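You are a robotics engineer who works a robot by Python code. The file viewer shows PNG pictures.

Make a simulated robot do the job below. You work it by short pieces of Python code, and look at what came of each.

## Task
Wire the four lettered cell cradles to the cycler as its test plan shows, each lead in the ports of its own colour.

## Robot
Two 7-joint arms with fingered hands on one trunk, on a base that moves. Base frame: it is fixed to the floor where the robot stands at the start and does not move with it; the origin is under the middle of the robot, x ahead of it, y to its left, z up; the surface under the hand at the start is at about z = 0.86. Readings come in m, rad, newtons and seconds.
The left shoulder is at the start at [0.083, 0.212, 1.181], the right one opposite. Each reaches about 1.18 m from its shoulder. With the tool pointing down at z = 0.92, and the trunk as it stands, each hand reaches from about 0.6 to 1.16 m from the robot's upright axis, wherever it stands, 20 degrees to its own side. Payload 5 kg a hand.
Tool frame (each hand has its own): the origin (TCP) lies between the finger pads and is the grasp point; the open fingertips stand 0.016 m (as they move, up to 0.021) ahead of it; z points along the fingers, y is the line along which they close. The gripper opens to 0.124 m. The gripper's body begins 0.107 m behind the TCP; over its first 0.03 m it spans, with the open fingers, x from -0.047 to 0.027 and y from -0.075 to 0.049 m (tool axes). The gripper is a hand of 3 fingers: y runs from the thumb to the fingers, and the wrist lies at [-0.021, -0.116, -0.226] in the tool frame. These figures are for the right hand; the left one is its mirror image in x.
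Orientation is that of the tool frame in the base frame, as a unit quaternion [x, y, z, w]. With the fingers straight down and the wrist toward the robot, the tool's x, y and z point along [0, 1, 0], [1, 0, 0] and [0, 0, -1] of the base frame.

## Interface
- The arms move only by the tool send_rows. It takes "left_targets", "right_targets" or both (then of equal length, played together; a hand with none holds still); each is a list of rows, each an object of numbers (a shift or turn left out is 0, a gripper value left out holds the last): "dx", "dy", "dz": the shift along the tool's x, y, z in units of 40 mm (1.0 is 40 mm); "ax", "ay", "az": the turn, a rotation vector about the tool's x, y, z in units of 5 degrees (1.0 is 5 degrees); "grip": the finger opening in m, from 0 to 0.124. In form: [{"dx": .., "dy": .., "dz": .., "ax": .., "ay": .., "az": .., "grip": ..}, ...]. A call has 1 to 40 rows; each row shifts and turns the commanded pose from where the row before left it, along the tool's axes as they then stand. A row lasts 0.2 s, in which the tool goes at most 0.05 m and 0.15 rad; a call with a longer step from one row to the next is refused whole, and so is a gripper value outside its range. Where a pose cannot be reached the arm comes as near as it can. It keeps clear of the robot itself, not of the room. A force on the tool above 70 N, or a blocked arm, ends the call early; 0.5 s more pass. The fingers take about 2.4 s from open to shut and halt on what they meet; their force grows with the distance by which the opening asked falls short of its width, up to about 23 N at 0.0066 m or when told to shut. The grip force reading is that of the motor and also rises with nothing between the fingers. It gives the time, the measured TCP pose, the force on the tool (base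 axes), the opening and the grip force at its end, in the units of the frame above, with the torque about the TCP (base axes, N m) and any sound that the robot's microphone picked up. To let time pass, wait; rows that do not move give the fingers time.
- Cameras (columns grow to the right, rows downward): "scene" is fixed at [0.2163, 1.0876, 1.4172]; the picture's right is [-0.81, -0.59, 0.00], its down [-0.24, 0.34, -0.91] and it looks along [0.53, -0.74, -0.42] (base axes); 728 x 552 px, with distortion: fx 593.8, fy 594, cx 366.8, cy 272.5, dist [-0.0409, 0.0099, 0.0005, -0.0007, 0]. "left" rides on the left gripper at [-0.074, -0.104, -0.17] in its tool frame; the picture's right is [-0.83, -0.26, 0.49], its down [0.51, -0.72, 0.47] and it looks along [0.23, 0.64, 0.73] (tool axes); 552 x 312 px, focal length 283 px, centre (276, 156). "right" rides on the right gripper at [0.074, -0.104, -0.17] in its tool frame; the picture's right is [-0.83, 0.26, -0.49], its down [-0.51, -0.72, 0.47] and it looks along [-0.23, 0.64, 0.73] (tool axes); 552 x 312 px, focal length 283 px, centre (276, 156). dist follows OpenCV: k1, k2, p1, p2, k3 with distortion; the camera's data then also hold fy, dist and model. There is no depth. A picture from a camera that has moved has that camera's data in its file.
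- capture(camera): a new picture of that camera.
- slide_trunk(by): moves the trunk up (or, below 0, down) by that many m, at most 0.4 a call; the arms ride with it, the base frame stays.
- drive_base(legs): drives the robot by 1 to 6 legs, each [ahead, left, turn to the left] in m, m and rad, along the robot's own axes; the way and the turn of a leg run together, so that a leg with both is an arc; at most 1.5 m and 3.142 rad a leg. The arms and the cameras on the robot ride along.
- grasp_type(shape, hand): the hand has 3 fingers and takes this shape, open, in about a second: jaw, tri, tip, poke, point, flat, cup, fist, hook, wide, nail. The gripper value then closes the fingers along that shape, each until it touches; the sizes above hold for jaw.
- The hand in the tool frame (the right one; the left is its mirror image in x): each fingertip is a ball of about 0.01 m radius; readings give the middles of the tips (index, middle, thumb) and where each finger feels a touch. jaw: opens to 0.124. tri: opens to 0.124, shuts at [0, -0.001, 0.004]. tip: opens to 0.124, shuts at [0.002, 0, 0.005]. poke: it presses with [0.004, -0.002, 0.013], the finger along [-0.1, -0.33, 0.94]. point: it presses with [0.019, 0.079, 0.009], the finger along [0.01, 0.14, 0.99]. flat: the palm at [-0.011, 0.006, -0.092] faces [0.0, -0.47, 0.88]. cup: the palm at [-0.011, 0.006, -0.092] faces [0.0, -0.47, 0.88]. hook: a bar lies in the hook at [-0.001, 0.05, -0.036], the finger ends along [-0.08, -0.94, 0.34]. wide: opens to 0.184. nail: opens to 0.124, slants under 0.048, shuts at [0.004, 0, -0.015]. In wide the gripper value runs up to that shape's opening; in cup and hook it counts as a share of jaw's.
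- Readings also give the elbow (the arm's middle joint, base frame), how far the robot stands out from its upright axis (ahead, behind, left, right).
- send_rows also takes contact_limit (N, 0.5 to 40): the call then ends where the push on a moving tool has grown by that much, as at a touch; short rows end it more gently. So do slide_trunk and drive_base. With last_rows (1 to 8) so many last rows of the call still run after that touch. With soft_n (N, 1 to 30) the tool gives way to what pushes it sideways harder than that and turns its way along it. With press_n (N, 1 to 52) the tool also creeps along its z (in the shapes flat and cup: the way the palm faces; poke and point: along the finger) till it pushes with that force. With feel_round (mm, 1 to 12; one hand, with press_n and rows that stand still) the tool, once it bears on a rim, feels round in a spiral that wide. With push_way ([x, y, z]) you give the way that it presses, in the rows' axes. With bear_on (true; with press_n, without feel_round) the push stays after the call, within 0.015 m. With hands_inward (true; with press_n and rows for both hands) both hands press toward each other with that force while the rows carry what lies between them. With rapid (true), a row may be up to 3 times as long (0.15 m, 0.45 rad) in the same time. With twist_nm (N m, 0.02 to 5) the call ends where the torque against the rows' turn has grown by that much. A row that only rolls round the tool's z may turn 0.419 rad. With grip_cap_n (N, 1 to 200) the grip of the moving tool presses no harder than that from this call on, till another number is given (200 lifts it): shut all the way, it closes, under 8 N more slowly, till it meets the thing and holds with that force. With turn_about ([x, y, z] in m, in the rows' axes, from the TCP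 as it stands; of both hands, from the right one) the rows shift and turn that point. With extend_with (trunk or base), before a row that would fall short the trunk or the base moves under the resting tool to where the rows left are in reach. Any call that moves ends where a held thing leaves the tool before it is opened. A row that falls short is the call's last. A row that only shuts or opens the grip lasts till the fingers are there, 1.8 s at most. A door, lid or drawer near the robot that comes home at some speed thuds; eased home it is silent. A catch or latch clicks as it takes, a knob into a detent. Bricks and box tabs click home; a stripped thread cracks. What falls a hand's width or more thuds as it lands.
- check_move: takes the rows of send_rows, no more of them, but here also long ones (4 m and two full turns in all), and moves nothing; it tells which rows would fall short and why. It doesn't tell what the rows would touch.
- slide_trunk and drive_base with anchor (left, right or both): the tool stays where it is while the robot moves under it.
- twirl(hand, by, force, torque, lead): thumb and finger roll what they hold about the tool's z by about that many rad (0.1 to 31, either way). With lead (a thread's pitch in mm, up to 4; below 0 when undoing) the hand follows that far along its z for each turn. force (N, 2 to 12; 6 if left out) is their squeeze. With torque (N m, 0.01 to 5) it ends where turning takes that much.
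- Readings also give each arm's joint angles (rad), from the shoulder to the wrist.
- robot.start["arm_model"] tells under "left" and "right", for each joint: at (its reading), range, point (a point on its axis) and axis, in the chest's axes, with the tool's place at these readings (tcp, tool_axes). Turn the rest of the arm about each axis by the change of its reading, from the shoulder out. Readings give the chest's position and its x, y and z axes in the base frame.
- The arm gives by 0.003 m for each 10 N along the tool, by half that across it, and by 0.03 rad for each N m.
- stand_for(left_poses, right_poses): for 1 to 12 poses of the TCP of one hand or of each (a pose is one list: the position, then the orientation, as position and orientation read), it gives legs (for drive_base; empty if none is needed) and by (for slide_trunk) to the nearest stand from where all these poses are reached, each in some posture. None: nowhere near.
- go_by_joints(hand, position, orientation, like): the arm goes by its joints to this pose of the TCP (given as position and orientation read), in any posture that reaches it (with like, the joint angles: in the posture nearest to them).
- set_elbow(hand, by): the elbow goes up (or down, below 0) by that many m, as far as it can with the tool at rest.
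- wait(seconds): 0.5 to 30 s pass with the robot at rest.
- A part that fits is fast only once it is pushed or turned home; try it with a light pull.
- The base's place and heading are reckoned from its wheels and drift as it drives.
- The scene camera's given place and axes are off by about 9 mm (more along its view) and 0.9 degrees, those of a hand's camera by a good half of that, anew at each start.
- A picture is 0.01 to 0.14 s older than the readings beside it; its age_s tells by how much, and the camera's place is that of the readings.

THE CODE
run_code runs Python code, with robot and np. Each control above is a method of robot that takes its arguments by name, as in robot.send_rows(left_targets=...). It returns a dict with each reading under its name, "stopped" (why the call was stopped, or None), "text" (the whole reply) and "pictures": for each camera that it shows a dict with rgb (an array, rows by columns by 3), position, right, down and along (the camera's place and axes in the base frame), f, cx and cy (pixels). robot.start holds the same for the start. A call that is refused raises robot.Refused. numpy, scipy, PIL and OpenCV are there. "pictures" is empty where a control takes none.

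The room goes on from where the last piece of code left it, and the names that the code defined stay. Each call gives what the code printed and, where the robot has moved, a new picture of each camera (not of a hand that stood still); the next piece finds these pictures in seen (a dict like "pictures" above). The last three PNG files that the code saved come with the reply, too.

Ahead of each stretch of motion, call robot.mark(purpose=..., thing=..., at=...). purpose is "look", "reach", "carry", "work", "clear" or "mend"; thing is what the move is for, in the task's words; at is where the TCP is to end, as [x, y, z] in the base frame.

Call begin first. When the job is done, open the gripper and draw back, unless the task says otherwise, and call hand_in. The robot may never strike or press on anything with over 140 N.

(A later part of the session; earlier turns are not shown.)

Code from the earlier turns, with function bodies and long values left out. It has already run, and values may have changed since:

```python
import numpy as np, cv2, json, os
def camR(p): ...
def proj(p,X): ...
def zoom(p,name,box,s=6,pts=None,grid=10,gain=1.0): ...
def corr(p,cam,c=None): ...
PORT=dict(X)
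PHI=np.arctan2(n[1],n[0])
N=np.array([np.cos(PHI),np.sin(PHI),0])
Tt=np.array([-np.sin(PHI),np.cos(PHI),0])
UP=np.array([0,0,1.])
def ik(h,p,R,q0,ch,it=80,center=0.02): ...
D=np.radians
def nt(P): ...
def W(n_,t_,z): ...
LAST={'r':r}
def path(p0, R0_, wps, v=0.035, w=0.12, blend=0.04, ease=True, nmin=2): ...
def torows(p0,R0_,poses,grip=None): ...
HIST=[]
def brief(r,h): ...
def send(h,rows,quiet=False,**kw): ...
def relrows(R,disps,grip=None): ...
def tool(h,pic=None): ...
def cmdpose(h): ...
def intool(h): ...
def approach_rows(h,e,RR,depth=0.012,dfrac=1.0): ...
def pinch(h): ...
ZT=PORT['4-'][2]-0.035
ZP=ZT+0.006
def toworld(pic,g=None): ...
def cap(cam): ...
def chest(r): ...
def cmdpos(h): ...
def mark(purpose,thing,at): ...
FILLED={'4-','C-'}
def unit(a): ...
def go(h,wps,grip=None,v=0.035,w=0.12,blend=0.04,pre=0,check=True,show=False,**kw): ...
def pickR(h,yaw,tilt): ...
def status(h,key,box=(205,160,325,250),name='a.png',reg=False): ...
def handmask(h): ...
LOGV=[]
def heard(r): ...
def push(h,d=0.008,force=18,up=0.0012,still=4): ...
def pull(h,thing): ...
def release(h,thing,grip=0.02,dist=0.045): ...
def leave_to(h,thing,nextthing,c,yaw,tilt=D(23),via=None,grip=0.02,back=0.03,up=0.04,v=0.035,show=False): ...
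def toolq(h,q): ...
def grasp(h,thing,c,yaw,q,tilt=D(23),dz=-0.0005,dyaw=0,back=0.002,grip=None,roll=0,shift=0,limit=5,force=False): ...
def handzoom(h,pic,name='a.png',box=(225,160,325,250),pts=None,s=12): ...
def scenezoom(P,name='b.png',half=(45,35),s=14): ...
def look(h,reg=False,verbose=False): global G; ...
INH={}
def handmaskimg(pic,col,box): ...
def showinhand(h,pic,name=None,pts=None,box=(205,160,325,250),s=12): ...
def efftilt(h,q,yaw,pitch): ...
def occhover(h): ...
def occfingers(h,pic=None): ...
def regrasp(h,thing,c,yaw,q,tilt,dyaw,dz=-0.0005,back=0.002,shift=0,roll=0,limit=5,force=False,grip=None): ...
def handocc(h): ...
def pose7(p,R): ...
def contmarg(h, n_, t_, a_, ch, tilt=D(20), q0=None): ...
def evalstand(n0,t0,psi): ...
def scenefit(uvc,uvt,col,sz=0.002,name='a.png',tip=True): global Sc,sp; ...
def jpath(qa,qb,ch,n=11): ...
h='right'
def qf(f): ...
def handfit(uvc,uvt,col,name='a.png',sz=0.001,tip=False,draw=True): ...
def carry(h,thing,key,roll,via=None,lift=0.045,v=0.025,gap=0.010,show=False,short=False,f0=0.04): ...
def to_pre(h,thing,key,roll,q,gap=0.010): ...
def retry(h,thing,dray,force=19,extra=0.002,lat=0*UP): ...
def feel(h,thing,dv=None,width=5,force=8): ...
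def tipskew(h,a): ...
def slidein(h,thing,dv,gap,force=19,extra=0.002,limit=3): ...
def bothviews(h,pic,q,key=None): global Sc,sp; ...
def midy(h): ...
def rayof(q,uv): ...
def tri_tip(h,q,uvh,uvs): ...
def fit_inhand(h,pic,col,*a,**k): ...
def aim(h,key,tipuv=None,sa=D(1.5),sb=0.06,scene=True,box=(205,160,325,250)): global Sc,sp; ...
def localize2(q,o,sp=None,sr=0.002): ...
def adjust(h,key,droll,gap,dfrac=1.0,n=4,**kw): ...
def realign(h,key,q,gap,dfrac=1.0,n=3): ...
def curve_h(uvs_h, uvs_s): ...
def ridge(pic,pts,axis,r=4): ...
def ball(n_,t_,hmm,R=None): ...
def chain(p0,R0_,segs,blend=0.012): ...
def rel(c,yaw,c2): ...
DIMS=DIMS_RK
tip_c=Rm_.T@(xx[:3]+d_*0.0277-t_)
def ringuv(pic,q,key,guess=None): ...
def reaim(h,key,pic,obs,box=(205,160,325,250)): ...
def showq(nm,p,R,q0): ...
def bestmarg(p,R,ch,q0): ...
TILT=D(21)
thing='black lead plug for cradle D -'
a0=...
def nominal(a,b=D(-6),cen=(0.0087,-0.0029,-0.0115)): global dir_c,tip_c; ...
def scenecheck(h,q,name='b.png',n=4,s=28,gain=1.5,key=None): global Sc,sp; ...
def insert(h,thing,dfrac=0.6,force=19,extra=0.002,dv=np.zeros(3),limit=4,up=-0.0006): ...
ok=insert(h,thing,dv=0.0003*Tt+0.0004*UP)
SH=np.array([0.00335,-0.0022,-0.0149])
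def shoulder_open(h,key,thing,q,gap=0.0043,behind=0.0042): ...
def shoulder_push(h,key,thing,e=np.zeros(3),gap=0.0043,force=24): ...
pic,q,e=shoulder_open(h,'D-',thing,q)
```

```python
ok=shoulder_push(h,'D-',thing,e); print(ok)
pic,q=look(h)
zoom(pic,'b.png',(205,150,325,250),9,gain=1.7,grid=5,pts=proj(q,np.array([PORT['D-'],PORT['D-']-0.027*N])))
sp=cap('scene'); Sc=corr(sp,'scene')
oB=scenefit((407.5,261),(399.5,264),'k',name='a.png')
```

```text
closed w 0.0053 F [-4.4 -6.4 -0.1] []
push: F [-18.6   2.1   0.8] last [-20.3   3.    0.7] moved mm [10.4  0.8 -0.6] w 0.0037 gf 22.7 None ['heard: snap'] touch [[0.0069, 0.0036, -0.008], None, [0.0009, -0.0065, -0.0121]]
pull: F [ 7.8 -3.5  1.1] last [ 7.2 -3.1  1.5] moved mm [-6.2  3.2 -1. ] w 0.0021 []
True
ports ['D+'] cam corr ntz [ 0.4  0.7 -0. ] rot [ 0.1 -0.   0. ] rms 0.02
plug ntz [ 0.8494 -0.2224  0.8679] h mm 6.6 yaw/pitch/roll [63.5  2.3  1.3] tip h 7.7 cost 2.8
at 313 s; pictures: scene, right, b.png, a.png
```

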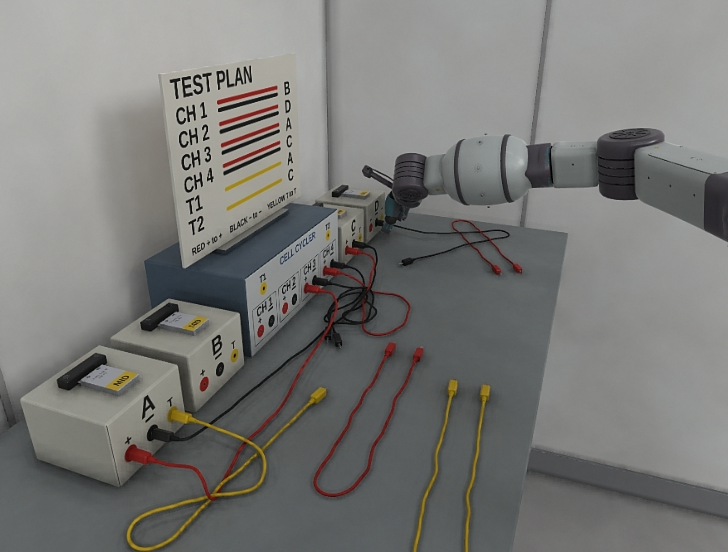

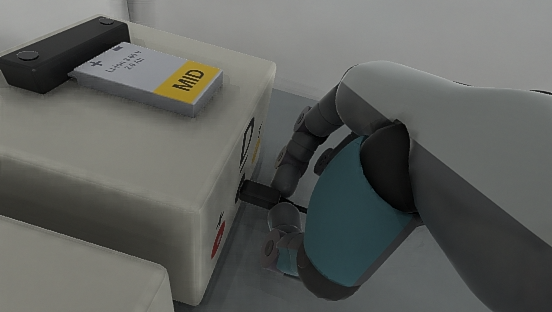

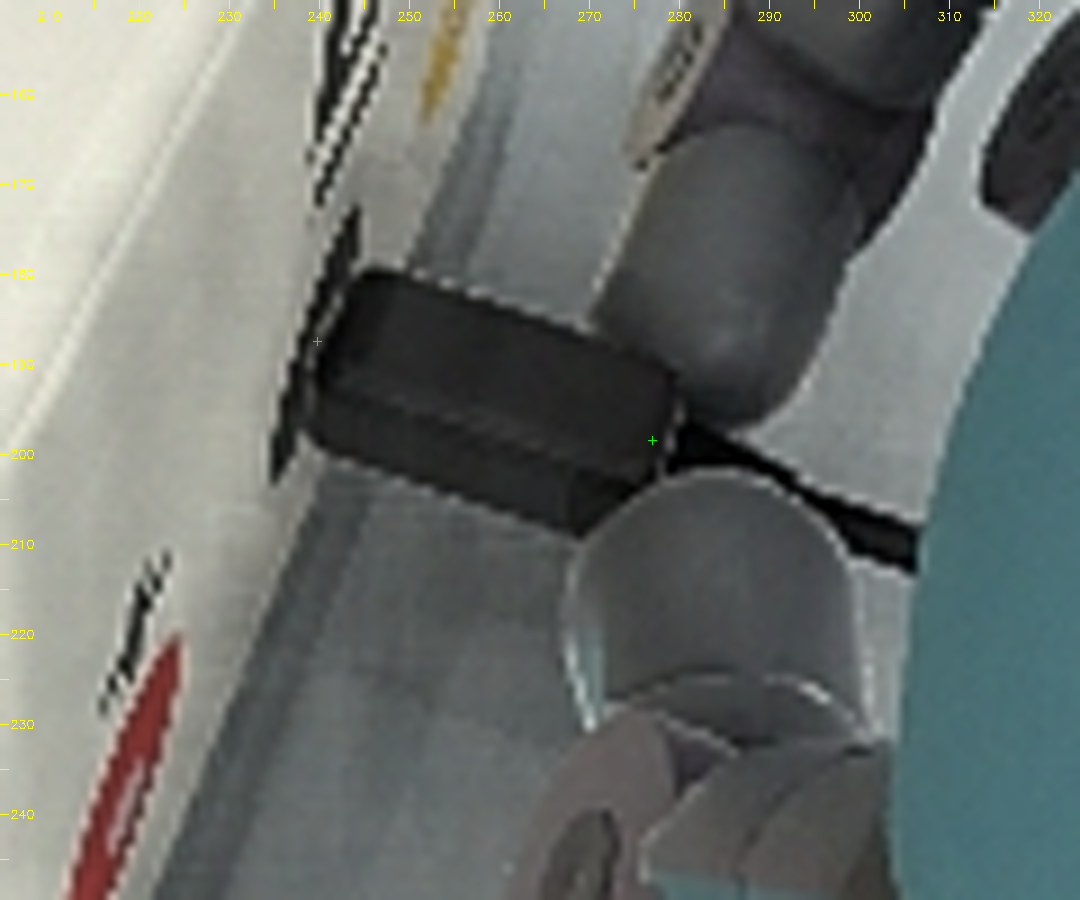

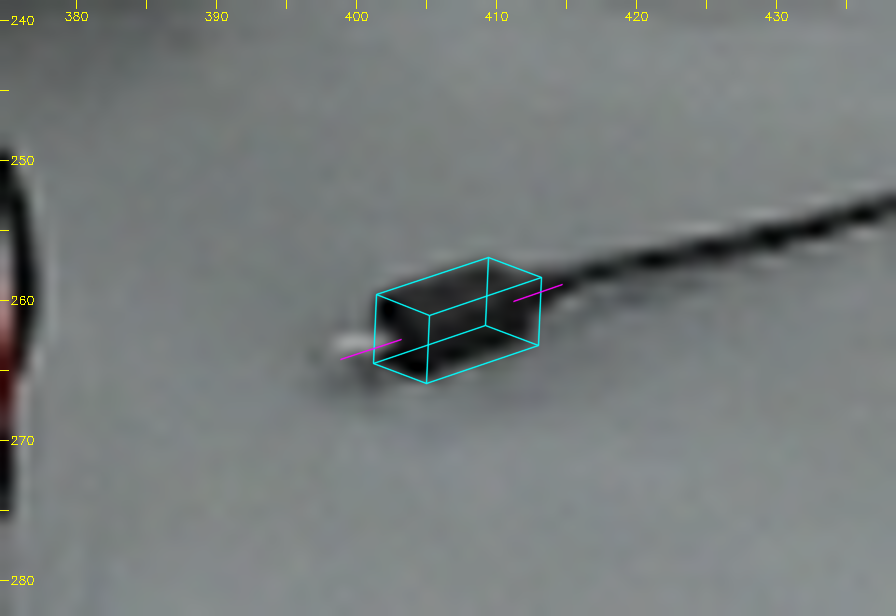

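```python
for i,(hh,p_,o_) in enumerate(LOGV[-32:]):
    q_=corr(toworld(p_),hh); uv=proj(q_,np.array([W(0.85,0.15,ZP),W(0.87,0.03,ZP)])); d=np.linalg.norm(W(0.85,0.15,ZP)-q_['position'])
    print(len(LOGV)-32+i,nt(q_['position']).round(2),uv.round(0).tolist(),round(d,2))
```

```text
57 [0.97 0.52 1.1 ] [[403.0, -111.0], [382.0, -187.0]] 0.45
58 [0.97 0.52 1.1 ] [[406.0, -112.0], [384.0, -188.0]] 0.45
59 [0.79 0.43 1.12] [[294.0, 122.0], [298.0, 73.0]] 0.39
60 [0.79 0.43 1.12] [[294.0, 122.0], [298.0, 73.0]] 0.39
61 [0.81 0.46 1.06] [[289.0, 64.0], [294.0, 19.0]] 0.36
62 [0.86 0.41 1.06] [[316.0, 96.0], [316.0, 41.0]] 0.32
63 [0.9  0.4  1.06] [[353.0, 112.0], [346.0, 53.0]] 0.32
64 [0.92 0.41 1.12] [[271.0, 123.0], [250.0, 67.0]] 0.37
65 [0.98 0.29 1.08] [[105.0, 153.0], [-56.0, 137.0]] 0.29
66 [0.99 0.26 1.04] [[124.0, 126.0], [-55.0, 103.0]] 0.25
67 [0.96 0.48 1.09] [[414.0, -67.0], [405.0, -150.0]] 0.42
68 [0.98 0.48 1.1 ] [[426.0, -62.0], [416.0, -144.0]] 0.42
69 [0.99 0.48 1.1 ] [[431.0, -59.0], [421.0, -141.0]] 0.42
70 [0.9  0.32 1.08] [[-81.0, 304.0], [-426.0, 367.0]] 0.27
71 [0.89 0.3  1.04] [[-84.0, 306.0], [-523.0, 402.0]] 0.23
72 [0.91 0.2  1.04] [[342.0, 470.0], [303.0, 253.0]] 0.19
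73 [0.95 0.2  1.02] [[447.0, 469.0], [360.0, 241.0]] 0.19
74 [0.96 0.2  1.02] [[485.0, 484.0], [381.0, 248.0]] 0.2
75 [0.97 0.2  1.02] [[498.0, 488.0], [387.0, 252.0]] 0.2
76 [0.98 0.2  1.02] [[517.0, 493.0], [398.0, 255.0]] 0.21
77 [0.95 0.2  1.02] [[474.0, 484.0], [374.0, 246.0]] 0.19
78 [0.96 0.2  1.02] [[494.0, 488.0], [384.0, 247.0]] 0.19
79 [0.95 0.2  1.02] [[473.0, 486.0], [373.0, 246.0]] 0.19
80 [ 0.79 -0.24  1.08] [[-628.0, 297.0], [-244.0, 249.0]] 0.44
81 [ 0.8  -0.21  1.05] [[-935.0, 431.0], [-320.0, 299.0]] 0.4
82 [ 0.8  -0.22  1.05] [[-664.0, 294.0], [-253.0, 240.0]] 0.41
83 [ 0.91 -0.25  1.08] [[331.0, -630.0], [418.0, -1349.0]] 0.45
84 [ 0.95 -0.25  1.05] [[314.0, -504.0], [334.0, -923.0]] 0.45
85 [ 0.96 -0.25  1.05] [[294.0, -530.0], [292.0, -994.0]] 0.45
86 [ 0.98 -0.25  1.05] [[269.0, -522.0], [244.0, -959.0]] 0.46
87 [ 0.95 -0.25  1.05] [[304.0, -512.0], [313.0, -940.0]] 0.45
88 [ 0.96 -0.25  1.05] [[303.0, -512.0], [311.0, -934.0]] 0.45
at 313 s; pictures: none, as the robot has not moved
```

```python
pA=LOGV[65][1]; qA=corr(toworld(pA),h); pB=LOGV[66][1]; qB=corr(toworld(pB),h)
zoom(pB,'a.png',(0,70,180,200),8,gain=2.0)
zoom(LOGV[64][1],'b.png',(190,10,340,150),9,gain=2.0)
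zoom(LOGV[61][1],'c.png',(220,0,370,100),10,gain=2.0)
```

```text
at 313 s; pictures: a.png, b.png, c.png
```

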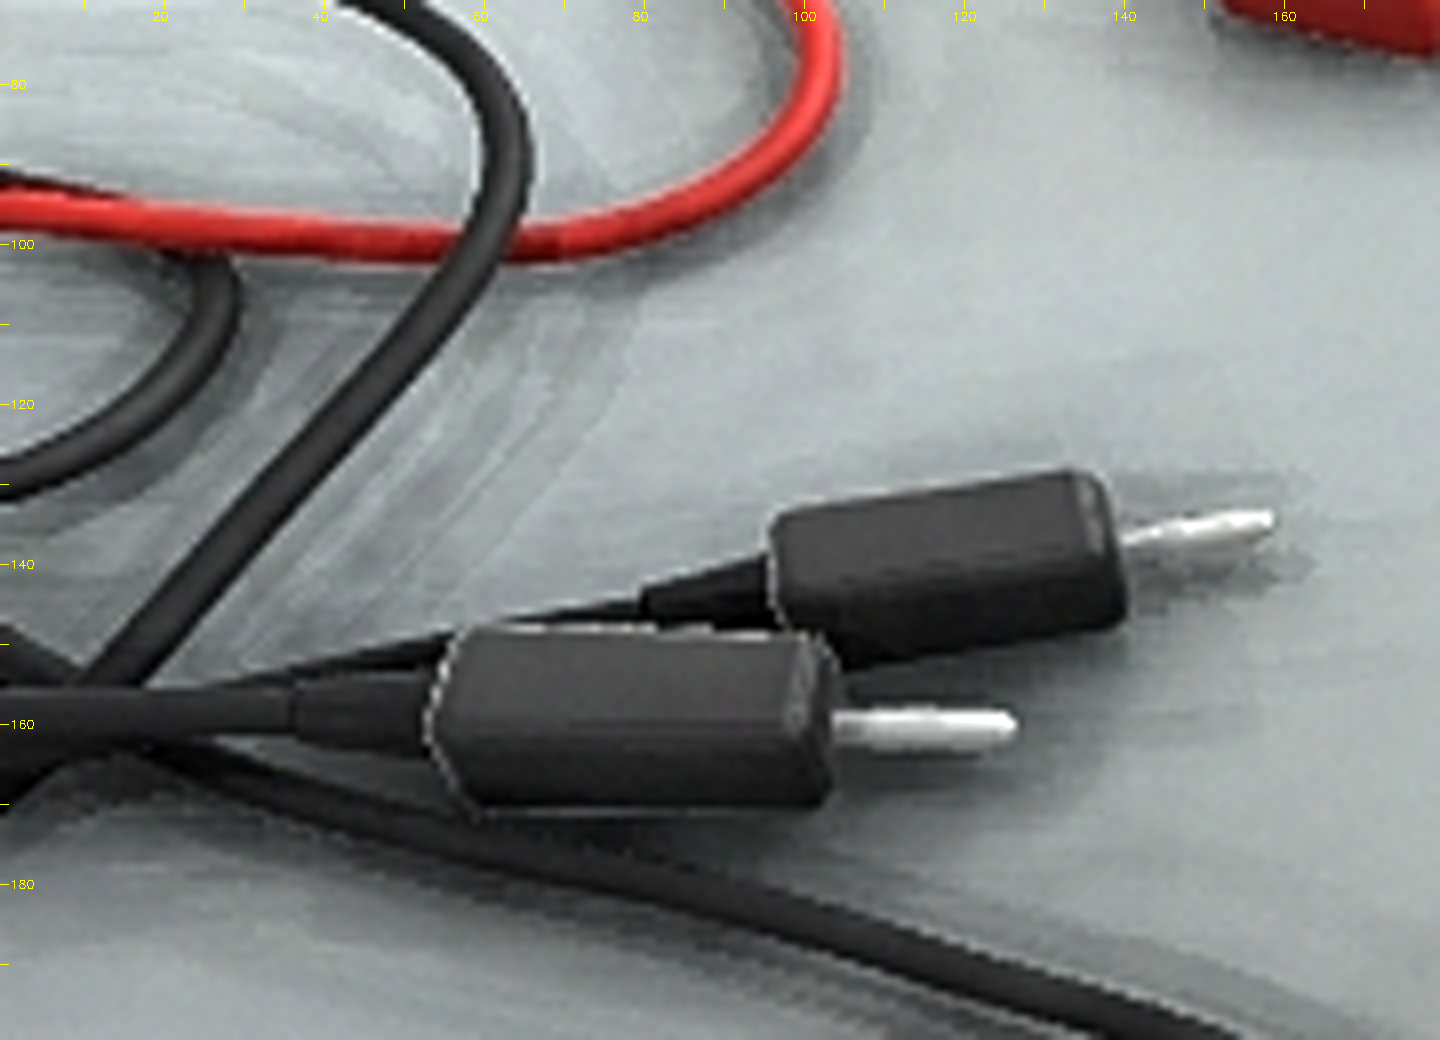

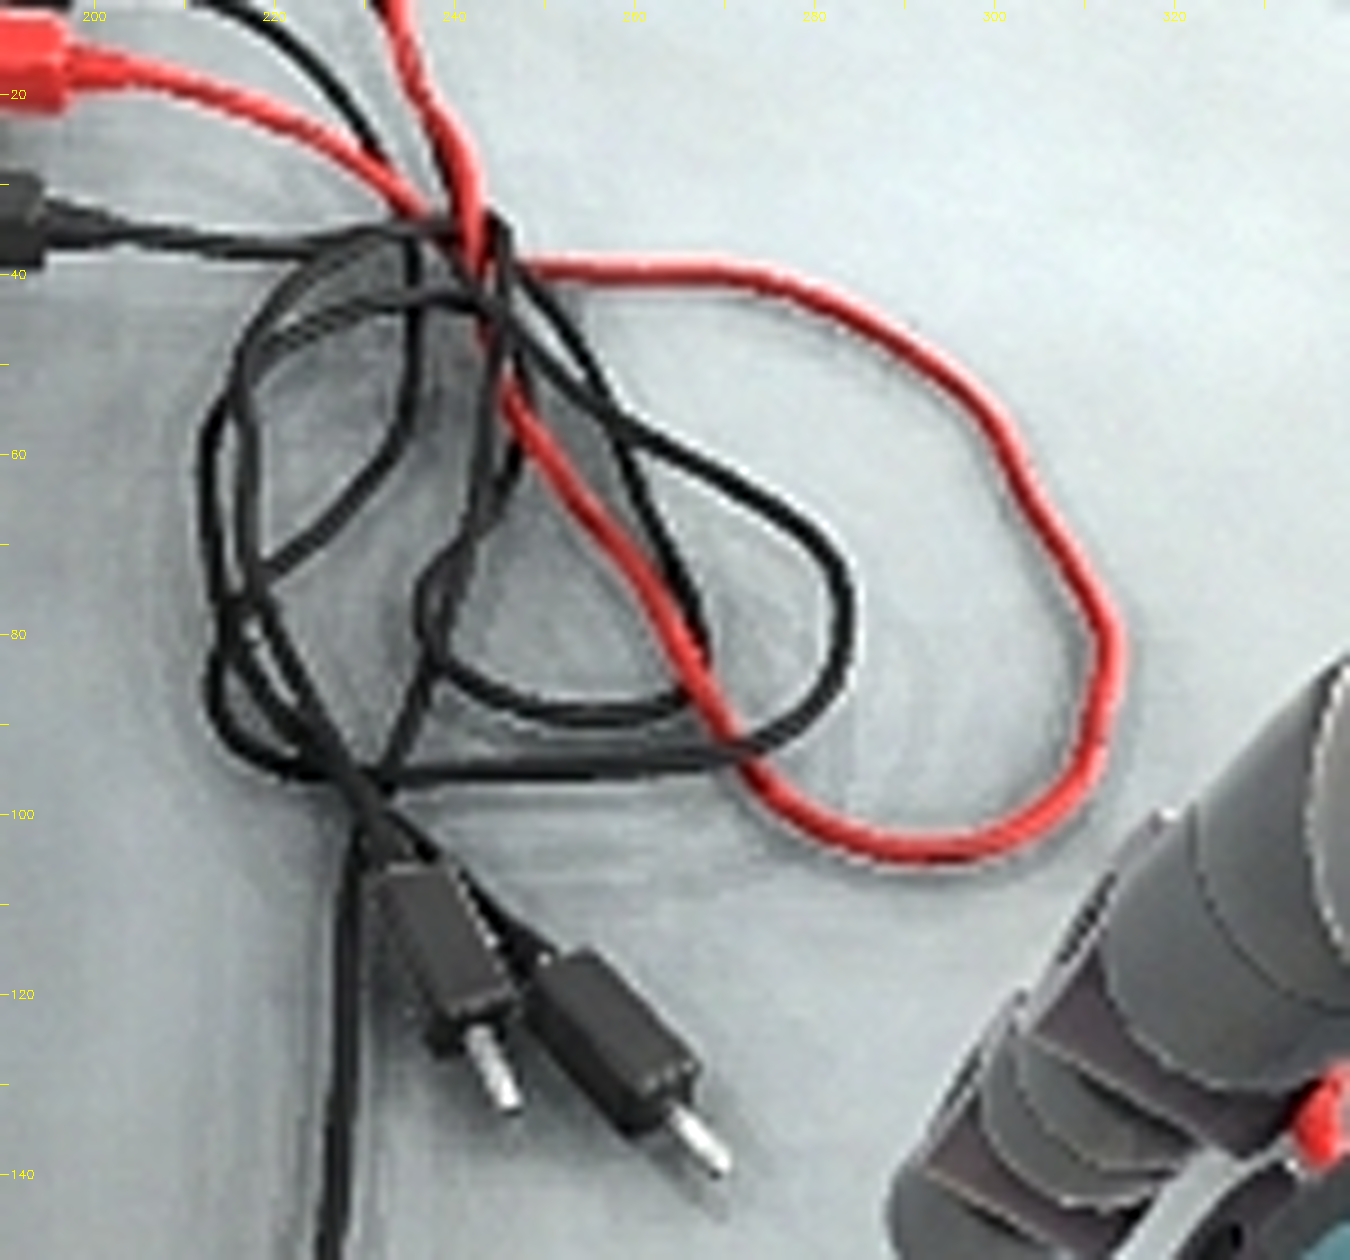

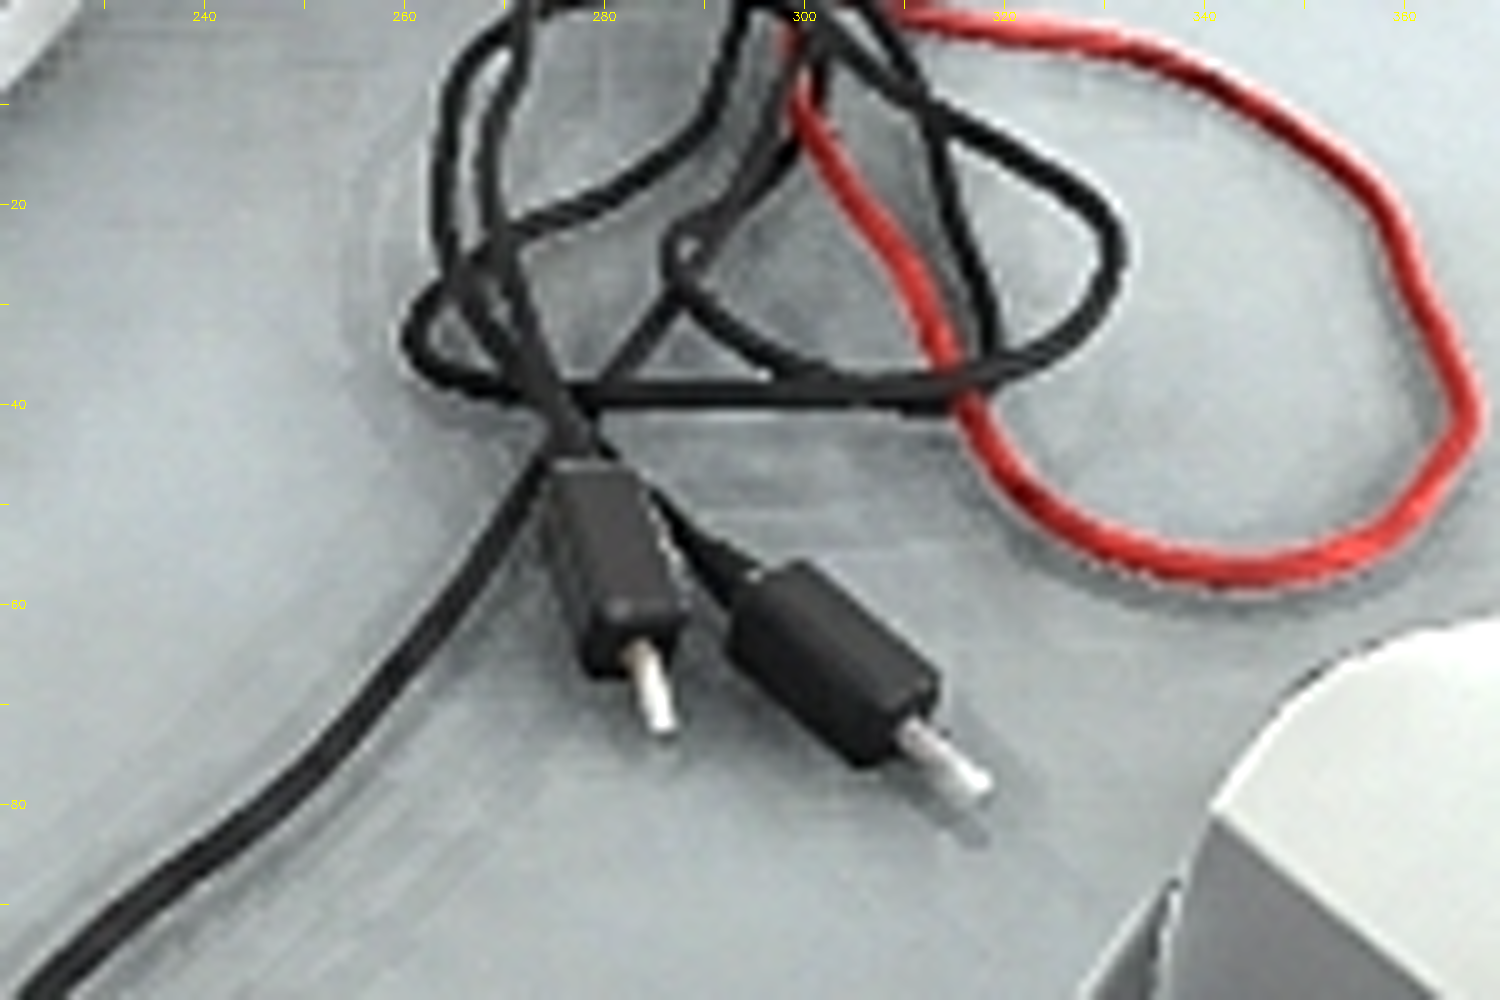

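```python
def tri(obs):
    A=np.zeros((3,3)); b=np.zeros(3)
    for q_,uv in obs:
        a,d=rayof(q_,uv); d=d/np.linalg.norm(d); M=np.eye(3)-np.outer(d,d); A+=M; b+=M@a
    P=np.linalg.solve(A,b); return P,[np.round(proj(q_,P)[0]-uv,1).tolist() for q_,uv in obs]
V={i:corr(toworld(LOGV[i][1]),h) for i in (61,64,65,66)}
res={}
for nm,ob in {'p tip':{66:(126.5,160.3),64:(246.7,133),61:(286,72.7)},'p front':{66:(103.5,160),64:(242.3,123.5),61:(283.3,64)},'q tip':{66:(158.8,134.3),64:(270.3,140),61:(318.5,78.7)},'q front':{66:(139.5,137.5),64:(264.3,132),61:(310,72.5)}}.items():
    P,e_=tri([(V[i],np.array(uv,float)) for i,uv in ob.items()]); res[nm]=P; print(nm,nt(P).round(4),'h',round((P[2]-ZT)*1000,1),e_,'scene px',proj(Sc,P)[0].round(1))
for k in 'pq':
    d=res[k+' tip']-res[k+' front']; print(k,'heading',np.degrees(np.arctan2(d@Tt,d@N)).round(1),'pitch',np.degrees(np.arcsin(d[2]/np.linalg.norm(d))).round(1))
```

```text
p tip [0.8659 0.1497 0.8472] h -14.1 [[-7.1, -3.5], [10.5, 0.2], [-11.6, 1.3]] scene px [337.7 347.6]
p front [0.8722 0.1353 0.8495] h -11.7 [[-7.6, -3.5], [9.7, 0.6], [-10.4, 1.2]] scene px [337.6 341.9]
q tip [0.8313 0.1616 0.8522] h -9.1 [[-6.2, -7.9], [14.0, -2.2], [-19.2, 4.7]] scene px [353.2 352.3]
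q front [0.8404 0.1486 0.8513] h -10.0 [[-6.8, -6.8], [12.0, -1.1], [-15.6, 3.7]] scene px [351.1 348. ]
p heading 113.6 pitch -8.6
q heading 124.9 pitch 3.1
at 313 s; pictures: none, as the robot has not moved
```

```python
V['s']=Sc
for nm,ob in {'p tip':{66:(126.5,160.3),65:(103.3,189.6),'s':(327,341.5)},'p front':{66:(103.5,160),65:(82.4,189.6),'s':(327,337.3)},'q tip':{66:(158.8,134.3),65:(135,164.6),'s':(340,347)},'q front':{66:(139.5,137.5),65:(117.4,167.3),'s':(338.3,343)}}.items():
    P,e_=tri([(V[i],np.array(uv,float)) for i,uv in ob.items()]); res[nm]=P; print(nm,nt(P).round(4),'h',round((P[2]-ZT)*1000,1),e_,'in 64',proj(V[64],P)[0].round(1))
for k in 'pq':
    d=res[k+' tip']-res[k+' front']; print(k,'heading',np.degrees(np.arctan2(d@Tt,d@N)).round(1),'pitch',np.degrees(np.arcsin(d[2]/np.linalg.norm(d))).round(1))
# red cord R1 by the scene camera and by the hand view from the red plug's carry
zoom(LOGV[72][1],'a.png',(150,180,450,312),5,gain=2.0)
```

```text
p tip [0.8802 0.1655 0.8653] h 4.0 [[-2.0, 1.3], [1.6, -2.1], [-0.4, 0.2]] in 64 [248.3 132.3]
p front [0.8853 0.1523 0.8663] h 5.0 [[-1.7, 1.7], [2.0, -1.3], [0.0, -0.2]] in 64 [243.8 124. ]
q tip [0.851  0.1768 0.8664] h 5.2 [[-1.3, 1.3], [0.6, -2.5], [-0.6, 0.5]] in 64 [272.5 138.8]
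q front [0.8585 0.1654 0.8668] h 5.5 [[-1.1, 1.1], [0.7, -1.8], [-0.3, 0.2]] in 64 [265.7 131.8]
p heading 110.9 pitch -4.0
q heading 123.6 pitch -1.6
at 313 s; pictures: a.png
```

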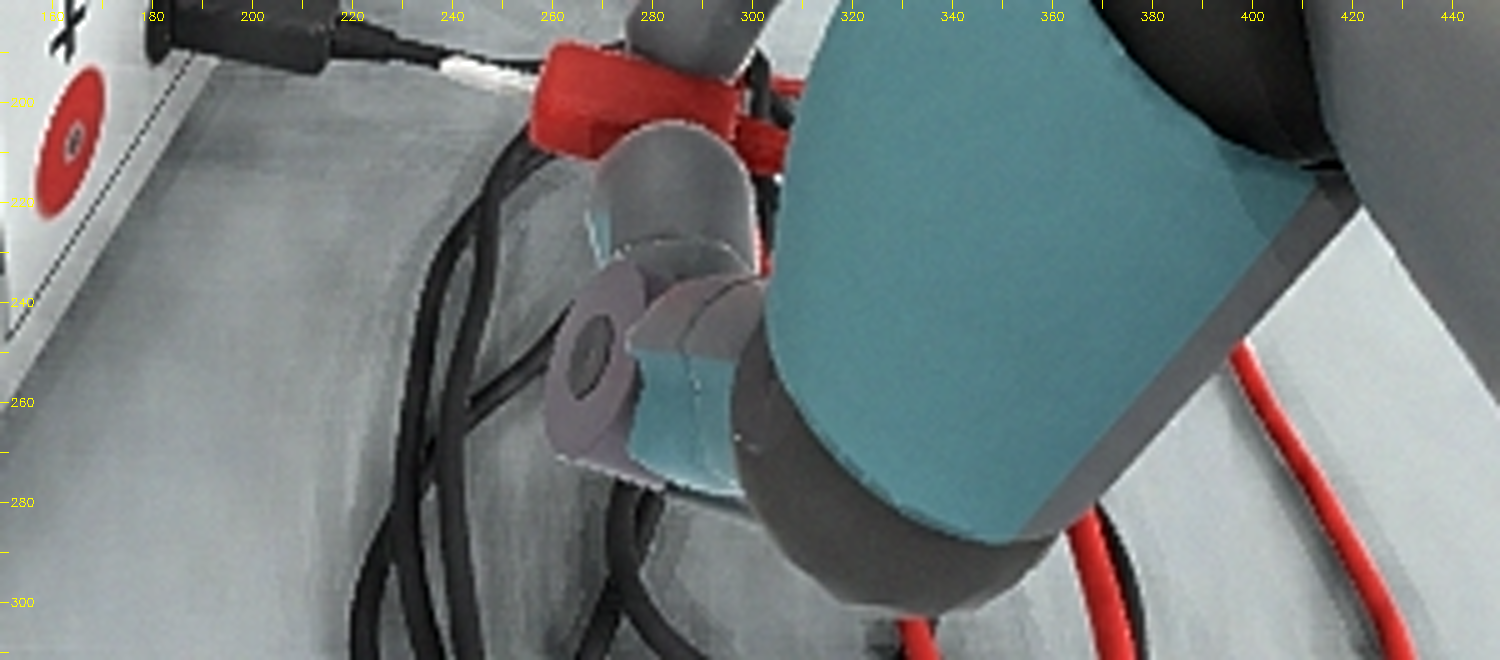

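```python
sp=cap('scene'); Sc=corr(sp,'scene')
oA=scenefit((496.5,268.5),(500.5,276),'r',name='a.png'); oB=scenefit((517.5,267),(522,274.5),'r',name='b.png')
print(rel(oA[0],oA[1],oB[0]))
R4a,R4b=oA,oB
ch=chest(LAST['r']); qn=np.array(LAST['r'][h+'_joint angles']); p0,R0_=cmdpose(h)
pA_=p0-0.045*R0_[:,2]-0.03*N+0.04*UP; RA_=R0_
qa,_,_=ik(h,pA_,RA_,qn,ch,center=0)
Rg=pickR(h,oA[1]+D(16),TILT); pB_=oA[0]-Rg@pinch(h)-0.028*unit(oA[1])+0.085*UP
qb,e_,a_=ik(h,pB_,Rg,[1.9,1.5,-1.6,1.6,1.5,-0.8,-0.5],ch); print(qa.round(2),qb.round(2),e_,a_,nt(pA_),nt(pB_))
jpath(qa,qb,ch)
```

```text
plug ntz [ 0.6506 -0.2562  0.8662] h mm 4.9 yaw/pitch/roll [121.   -1.2   3.9] tip h 4.3 cost 2.3
plug ntz [ 0.6072 -0.283   0.8659] h mm 4.6 yaw/pitch/roll [121.2  -1.1   1.6] tip h 4.1 cost 2.8
along -1 left 51
[ 2.14  1.24 -1.67  1.35 -2.39  1.26 -1.25] [ 1.52  1.45 -0.95  1.15  2.23 -1.55 -0.99] 8.57786559114031e-06 9.121046288303419e-05 [ 0.8981 -0.3725  0.9612] [ 0.6668 -0.2792  0.9382]
0.0 tcp [ 0.9  -0.37  0.96] cam [ 0.91 -0.24  1.13] wrist [ 0.8  -0.23  1.15] elbow [ 0.36 -0.2   1.18]
0.1 tcp [ 0.94 -0.29  0.94] cam [ 0.9  -0.25  1.15] wrist [ 0.79 -0.25  1.14] elbow [ 0.35 -0.21  1.17]
0.2 tcp [ 0.99 -0.23  0.99] cam [ 0.88 -0.29  1.17] wrist [ 0.78 -0.27  1.14] elbow [ 0.34 -0.21  1.16]
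0.3 tcp [ 1.01 -0.25  1.08] cam [ 0.85 -0.35  1.17] wrist [ 0.76 -0.29  1.13] elbow [ 0.33 -0.21  1.16]
0.4 tcp [ 1.   -0.33  1.14] cam [ 0.8  -0.41  1.15] wrist [ 0.75 -0.31  1.13] elbow [ 0.32 -0.21  1.15]
0.5 tcp [ 0.96 -0.45  1.15] cam [ 0.75 -0.44  1.11] wrist [ 0.73 -0.33  1.13] elbow [ 0.31 -0.22  1.15]
0.6 tcp [ 0.89 -0.53  1.09] cam [ 0.7  -0.44  1.06] wrist [ 0.72 -0.35  1.13] elbow [ 0.29 -0.22  1.14]
0.7 tcp [ 0.82 -0.55  0.99] cam [ 0.66 -0.41  1.03] wrist [ 0.7  -0.37  1.13] elbow [ 0.28 -0.22  1.14]
0.8 tcp [ 0.75 -0.49  0.91] cam [ 0.63 -0.37  1.03] wrist [ 0.68 -0.39  1.13] elbow [ 0.27 -0.22  1.14]
0.9 tcp [ 0.71 -0.38  0.89] cam [ 0.61 -0.34  1.07] wrist [ 0.66 -0.41  1.13] elbow [ 0.26 -0.22  1.14]
1.0 tcp [ 0.67 -0.28  0.94] cam [ 0.58 -0.34  1.12] wrist [ 0.64 -0.43  1.14] elbow [ 0.25 -0.22  1.15]
at 313 s; pictures: scene, a.png, b.png
```

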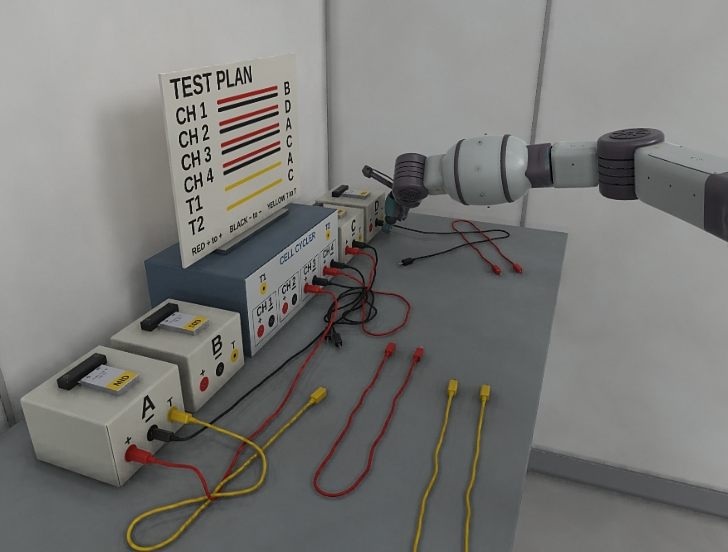

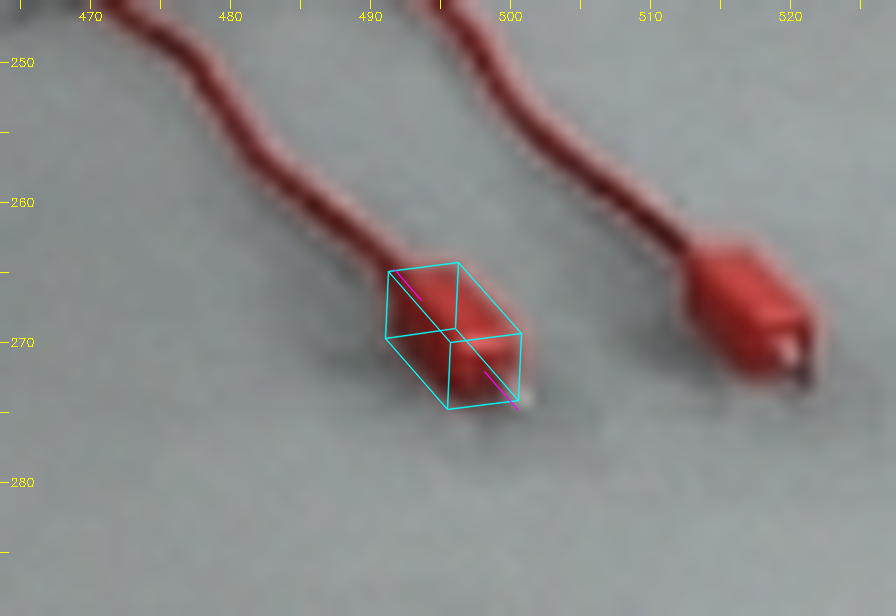

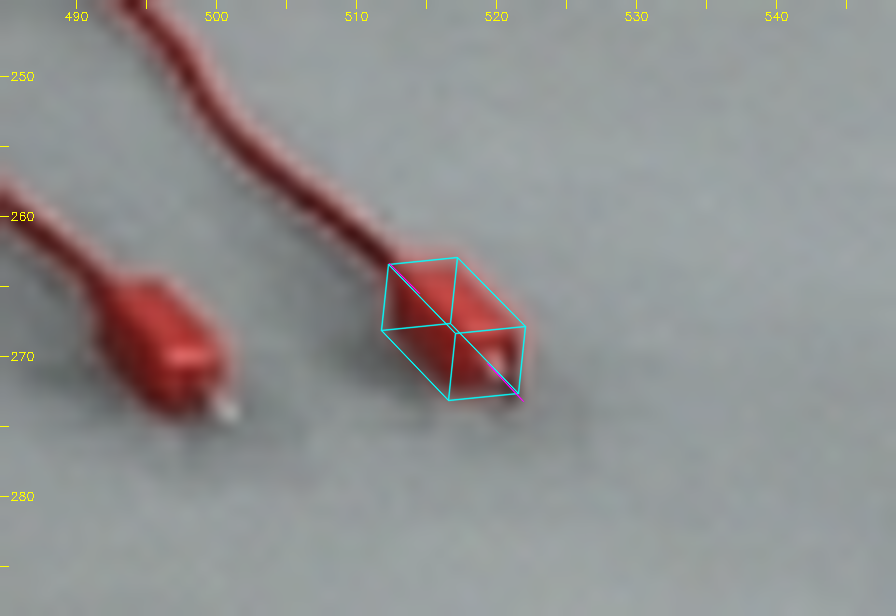

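```python
def fliptest(pa,ya,pb,yb,ta=21,tb=21,seed=None):
    Ra=pickR(h,PHI+D(ya),D(ta)); Rb=pickR(h,PHI+D(yb),D(tb))
    q_=qn.copy()
    for p_,R_ in path(p0,R0_,[(pa,Ra)],v=0.03,w=0.12): q_,e_,a_=ik(h,p_,R_,q_,ch,it=6,center=0)
    s=q_.copy(); s[4]+=np.pi*(1 if s[4]<0 else -1); s[5]*=-1; s[6]+=np.pi*(1 if s[6]<0 else -1)
    qb=s
    for p_,R_ in path(pa,Ra,[(pb,Rb)],v=0.03,w=0.12): qb,e2,a2=ik(h,p_,R_,qb,ch,it=8,center=0.005)
    print(q_.round(2),qb.round(2),round(e_,3),round(e2,3)); jpath(q_,qb,ch,n=7)
    return Ra,Rb,q_,qb
_=fliptest(W(0.82,-0.30,0.99),55,W(0.72,-0.28,0.99),85)
_=fliptest(W(0.82,-0.30,0.99),50,W(0.76,-0.28,0.99),65)
```

```text
[ 2.18  1.52 -1.6   1.52 -1.75  0.89 -2.3 ] [ 2.01  1.66 -1.44  1.53  1.94 -0.95  0.  ] 0.0 0.0
0.0 tcp [ 0.82 -0.3   0.99] cam [ 0.75 -0.22  1.18] wrist [ 0.67 -0.3   1.19] elbow [ 0.23 -0.23  1.18]
0.2 tcp [ 0.88 -0.23  1.1 ] cam [ 0.74 -0.28  1.25] wrist [ 0.65 -0.31  1.19] elbow [ 0.22 -0.23  1.18]
0.3 tcp [ 0.89 -0.29  1.21] cam [ 0.71 -0.38  1.25] wrist [ 0.64 -0.32  1.19] elbow [ 0.21 -0.23  1.18]
0.5 tcp [ 0.87 -0.41  1.22] cam [ 0.66 -0.43  1.16] wrist [ 0.63 -0.33  1.19] elbow [ 0.2  -0.23  1.18]
0.7 tcp [ 0.81 -0.48  1.12] cam [ 0.63 -0.38  1.09] wrist [ 0.61 -0.34  1.19] elbow [ 0.18 -0.23  1.18]
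0.8 tcp [ 0.76 -0.42  1.01] cam [ 0.62 -0.29  1.1 ] wrist [ 0.6  -0.35  1.19] elbow [ 0.17 -0.23  1.18]
1.0 tcp [ 0.72 -0.28  0.99] cam [ 0.62 -0.25  1.18] wrist [ 0.59 -0.35  1.19] elbow [ 0.16 -0.22  1.18]
[ 2.18  1.52 -1.6   1.56 -1.84  0.92 -2.16] [ 2.04  1.64 -1.46  1.62  1.56 -0.87  0.59] 0.0 0.0
0.0 tcp [ 0.82 -0.3   0.99] cam [ 0.76 -0.22  1.18] wrist [ 0.67 -0.28  1.19] elbow [ 0.23 -0.23  1.18]
0.2 tcp [ 0.88 -0.22  1.08] cam [ 0.75 -0.27  1.25] wrist [ 0.66 -0.29  1.19] elbow [ 0.22 -0.23  1.18]
0.3 tcp [ 0.9  -0.25  1.19] cam [ 0.72 -0.36  1.24] wrist [ 0.65 -0.29  1.19] elbow [ 0.21 -0.23  1.18]
0.5 tcp [ 0.88 -0.35  1.22] cam [ 0.69 -0.39  1.15] wrist [ 0.64 -0.3   1.19] elbow [ 0.2  -0.23  1.18]
0.7 tcp [ 0.85 -0.42  1.14] cam [ 0.66 -0.33  1.09] wrist [ 0.63 -0.3   1.19] elbow [ 0.19 -0.23  1.18]
0.8 tcp [ 0.8  -0.39  1.04] cam [ 0.66 -0.24  1.11] wrist [ 0.62 -0.3   1.19] elbow [ 0.18 -0.23  1.18]
1.0 tcp [ 0.76 -0.28  0.99] cam [ 0.68 -0.22  1.18] wrist [ 0.61 -0.3   1.19] elbow [ 0.17 -0.23  1.18]
at 313 s; pictures: none, as the robot has not moved
```

```python
Ra,Rb,qa,qb=fliptest(W(0.82,-0.30,0.985),50,W(0.755,-0.28,0.985),68)
p0,R0_=cmdpose(h); a=p0+0.002*N; b=a-0.045*R0_[:,2]-0.005*N
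ps=[(a,R0_)]*2+path(a,R0_,[(b,R0_),(W(0.82,-0.30,0.985),Ra)],v=0.035,w=0.135,blend=0.03)
rows=torows(p0,R0_,ps,[0.02]+[None]*(len(ps)-1))
print(robot.check_move(right_targets=rows)['text'][:40])
tgt=R4a[0]-pickR(h,R4a[1],TILT)@pinch(h)
mark('reach','red lead for cradle D, first plug',tgt)
r=send(h,rows)
qa=np.array(r[h+'_joint angles']); ch=chest(r); jpath(qa,qb,ch,n=7)
P7=pose7(W(0.755,-0.28,0.985),Rb)
r=robot.go_by_joints(hand=h,position=P7[:3],orientation=P7[3:],like=[float(v) for v in qb]); LAST['r']=r; HIST.append(r); brief(r,h)
```

```text
[ 2.18  1.52 -1.61  1.56 -1.84  0.91 -2.15] [ 2.03  1.64 -1.47  1.61  1.62 -0.86  0.5 ] 0.0 0.0
0.0 tcp [ 0.82 -0.3   0.98] cam [ 0.76 -0.22  1.17] wrist [ 0.67 -0.28  1.19] elbow [ 0.23 -0.23  1.18]
0.2 tcp [ 0.88 -0.22  1.08] cam [ 0.75 -0.27  1.24] wrist [ 0.66 -0.29  1.19] elbow [ 0.22 -0.23  1.18]
0.3 tcp [ 0.9  -0.25  1.19] cam [ 0.72 -0.36  1.23] wrist [ 0.65 -0.29  1.19] elbow [ 0.21 -0.23  1.18]
0.5 tcp [ 0.88 -0.36  1.21] cam [ 0.68 -0.39  1.15] wrist [ 0.64 -0.3   1.19] elbow [ 0.2  -0.23  1.18]
0.7 tcp [ 0.84 -0.42  1.14] cam [ 0.66 -0.33  1.08] wrist [ 0.63 -0.3   1.19] elbow [ 0.19 -0.23  1.18]
0.8 tcp [ 0.8  -0.39  1.03] cam [ 0.66 -0.25  1.1 ] wrist [ 0.62 -0.31  1.19] elbow [ 0.18 -0.23  1.18]
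1.0 tcp [ 0.76 -0.28  0.99] cam [ 0.67 -0.22  1.17] wrist [ 0.6  -0.31  1.19] elbow [ 0.17 -0.23  1.18]
every row is in reach
right fingertips a
t 316.0 stop: None | ntz [ 0.8205 -0.3016  0.9838] F ntz [-0.1  0.1  0.4] M [0.01, -0.02, 0.04] w 0.0211 gf 0.1
   q [2.128, 1.52, -1.56, 1.557, -1.854, 0.909, -2.149] elbow [ 0.22 -0.23  1.18] tips [[0.0051, 0.0204, -0.0131], [-0.0131, -0.0042, -0.0567], [0.0027, -0.0208, -0.0169]]
   > right joints allow a turn about the tool's z of: [2.443, -0.524]
0.0 tcp [ 0.82 -0.3   0.98] cam [ 0.76 -0.22  1.17] wrist [ 0.67 -0.28  1.19] elbow [ 0.23 -0.23  1.18]
0.2 tcp [ 0.88 -0.22  1.08] cam [ 0.75 -0.27  1.24] wrist [ 0.66 -0.29  1.19] elbow [ 0.22 -0.23  1.18]
0.3 tcp [ 0.9  -0.25  1.19] cam [ 0.72 -0.36  1.23] wrist [ 0.65 -0.29  1.19] elbow [ 0.21 -0.23  1.18]
0.5 tcp [ 0.88 -0.36  1.21] cam [ 0.68 -0.39  1.15] wrist [ 0.64 -0.3   1.19] elbow [ 0.2  -0.23  1.18]
0.7 tcp [ 0.85 -0.42  1.14] cam [ 0.66 -0.33  1.08] wrist [ 0.63 -0.3   1.19] elbow [ 0.19 -0.23  1.18]
0.8 tcp [ 0.8  -0.39  1.03] cam [ 0.66 -0.25  1.1 ] wrist [ 0.62 -0.31  1.19] elbow [ 0.18 -0.23  1.18]
1.0 tcp [ 0.76 -0.28  0.98] cam [ 0.67 -0.22  1.17] wrist [ 0.61 -0.31  1.19] elbow [ 0.17 -0.23  1.18]
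t 322.1 stop: None | ntz [ 0.7563 -0.2799  0.9841] F ntz [-0.  -0.1  0. ] M [0.02, 0.02, -0.02] w 0.0211 gf 0.0
   q [1.869, 1.646, -1.311, 1.609, 1.646, -0.846, 0.492] elbow [ 0.16 -0.23  1.18] tips [[0.0051, 0.0204, -0.0131], [-0.0131, -0.0042, -0.0567], [0.0027, -0.0208, -0.0169]]
at 322 s; pictures: scene, right
```

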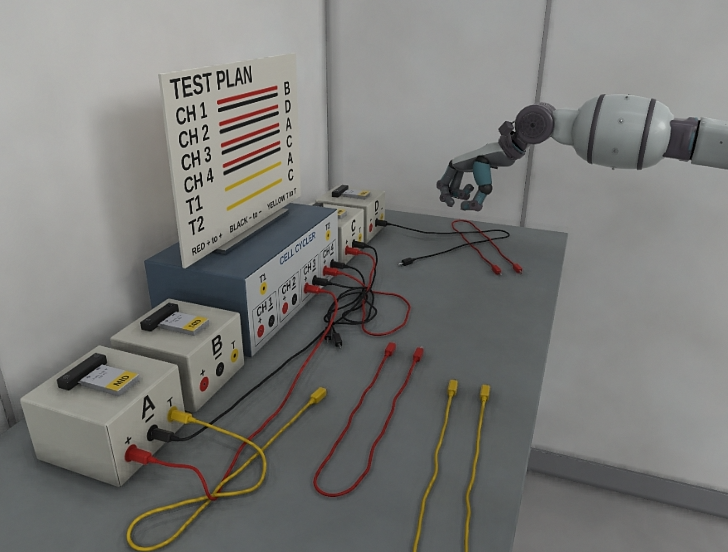

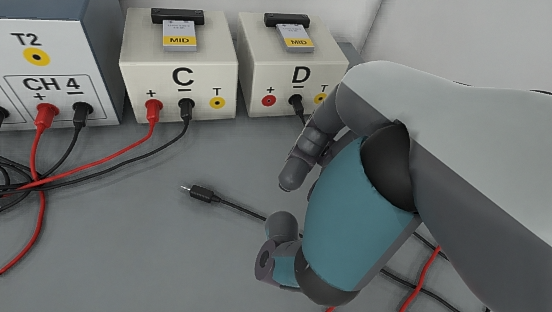

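```python
Y0=-0.0027
pic,q=look(h)
zoom(pic,'c.png',(0,0,360,200),4,gain=1.5)
c=R4a[0].copy(); c[2]=ZP; yaw=PHI+D(118)
Rg=pickR(h,yaw+D(17),TILT); hov=c-Rg@pinch(h)-0.028*unit(yaw+D(17))+0.035*UP
r=go(h,[(hov,Rg)],v=0.03,w=0.135,show=True)
pic,q=look(h)
uv=proj(q,np.array([c,c+0.0277*unit(yaw),R4b[0]])); print(uv)
zoom(pic,'a.png',(150,150,330,300),8,gain=1.7,pts=uv)
```

```text
ports ['T2', 'CT', 'D+'] cam corr ntz [2.3 0.2 0.2] rot [ 0.6 -1.6 -0.2] rms 0.05
0 [ 1.85  1.64 -1.3   1.59  1.69 -0.84  0.42] 0.0 0.0 elbow [ 0.17 -0.23  1.18]
4 [ 1.8   1.6  -1.32  1.41  2.16 -0.99 -0.36] 0.0 0.0 elbow [ 0.19 -0.23  1.18]
8 [ 1.7   1.49 -1.27  1.2   2.32 -1.34 -0.92] 0.0 0.0 elbow [ 0.24 -0.23  1.15]
10 [ 1.66  1.46 -1.22  1.16  2.31 -1.43 -1.03] 0.0 0.0 elbow [ 0.25 -0.22  1.15]
t 324.5 stop: None | ntz [ 0.6729 -0.2771  0.8877] F ntz [ 0.2  0.4 -0.1] M [-0.03, 0.01, 0.03] w 0.0211 gf 0.0
   q [1.857, 1.466, -1.468, 1.161, 2.346, -1.401, -1.056] elbow [ 0.24 -0.23  1.16] tips [[0.0051, 0.0204, -0.0131], [-0.0131, -0.0042, -0.0567], [0.0027, -0.0208, -0.0169]]
   > right joints allow a turn about the tool's z of: [3.665, -0.873]
ports [] cam corr ntz [0. 0. 0.] rot [0. 0. 0.] rms None
[[240.7829 215.9849]
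 [210.8523 200.5334]
 [208.2133 278.0545]]
at 325 s; pictures: scene, right, c.png, a.png
```

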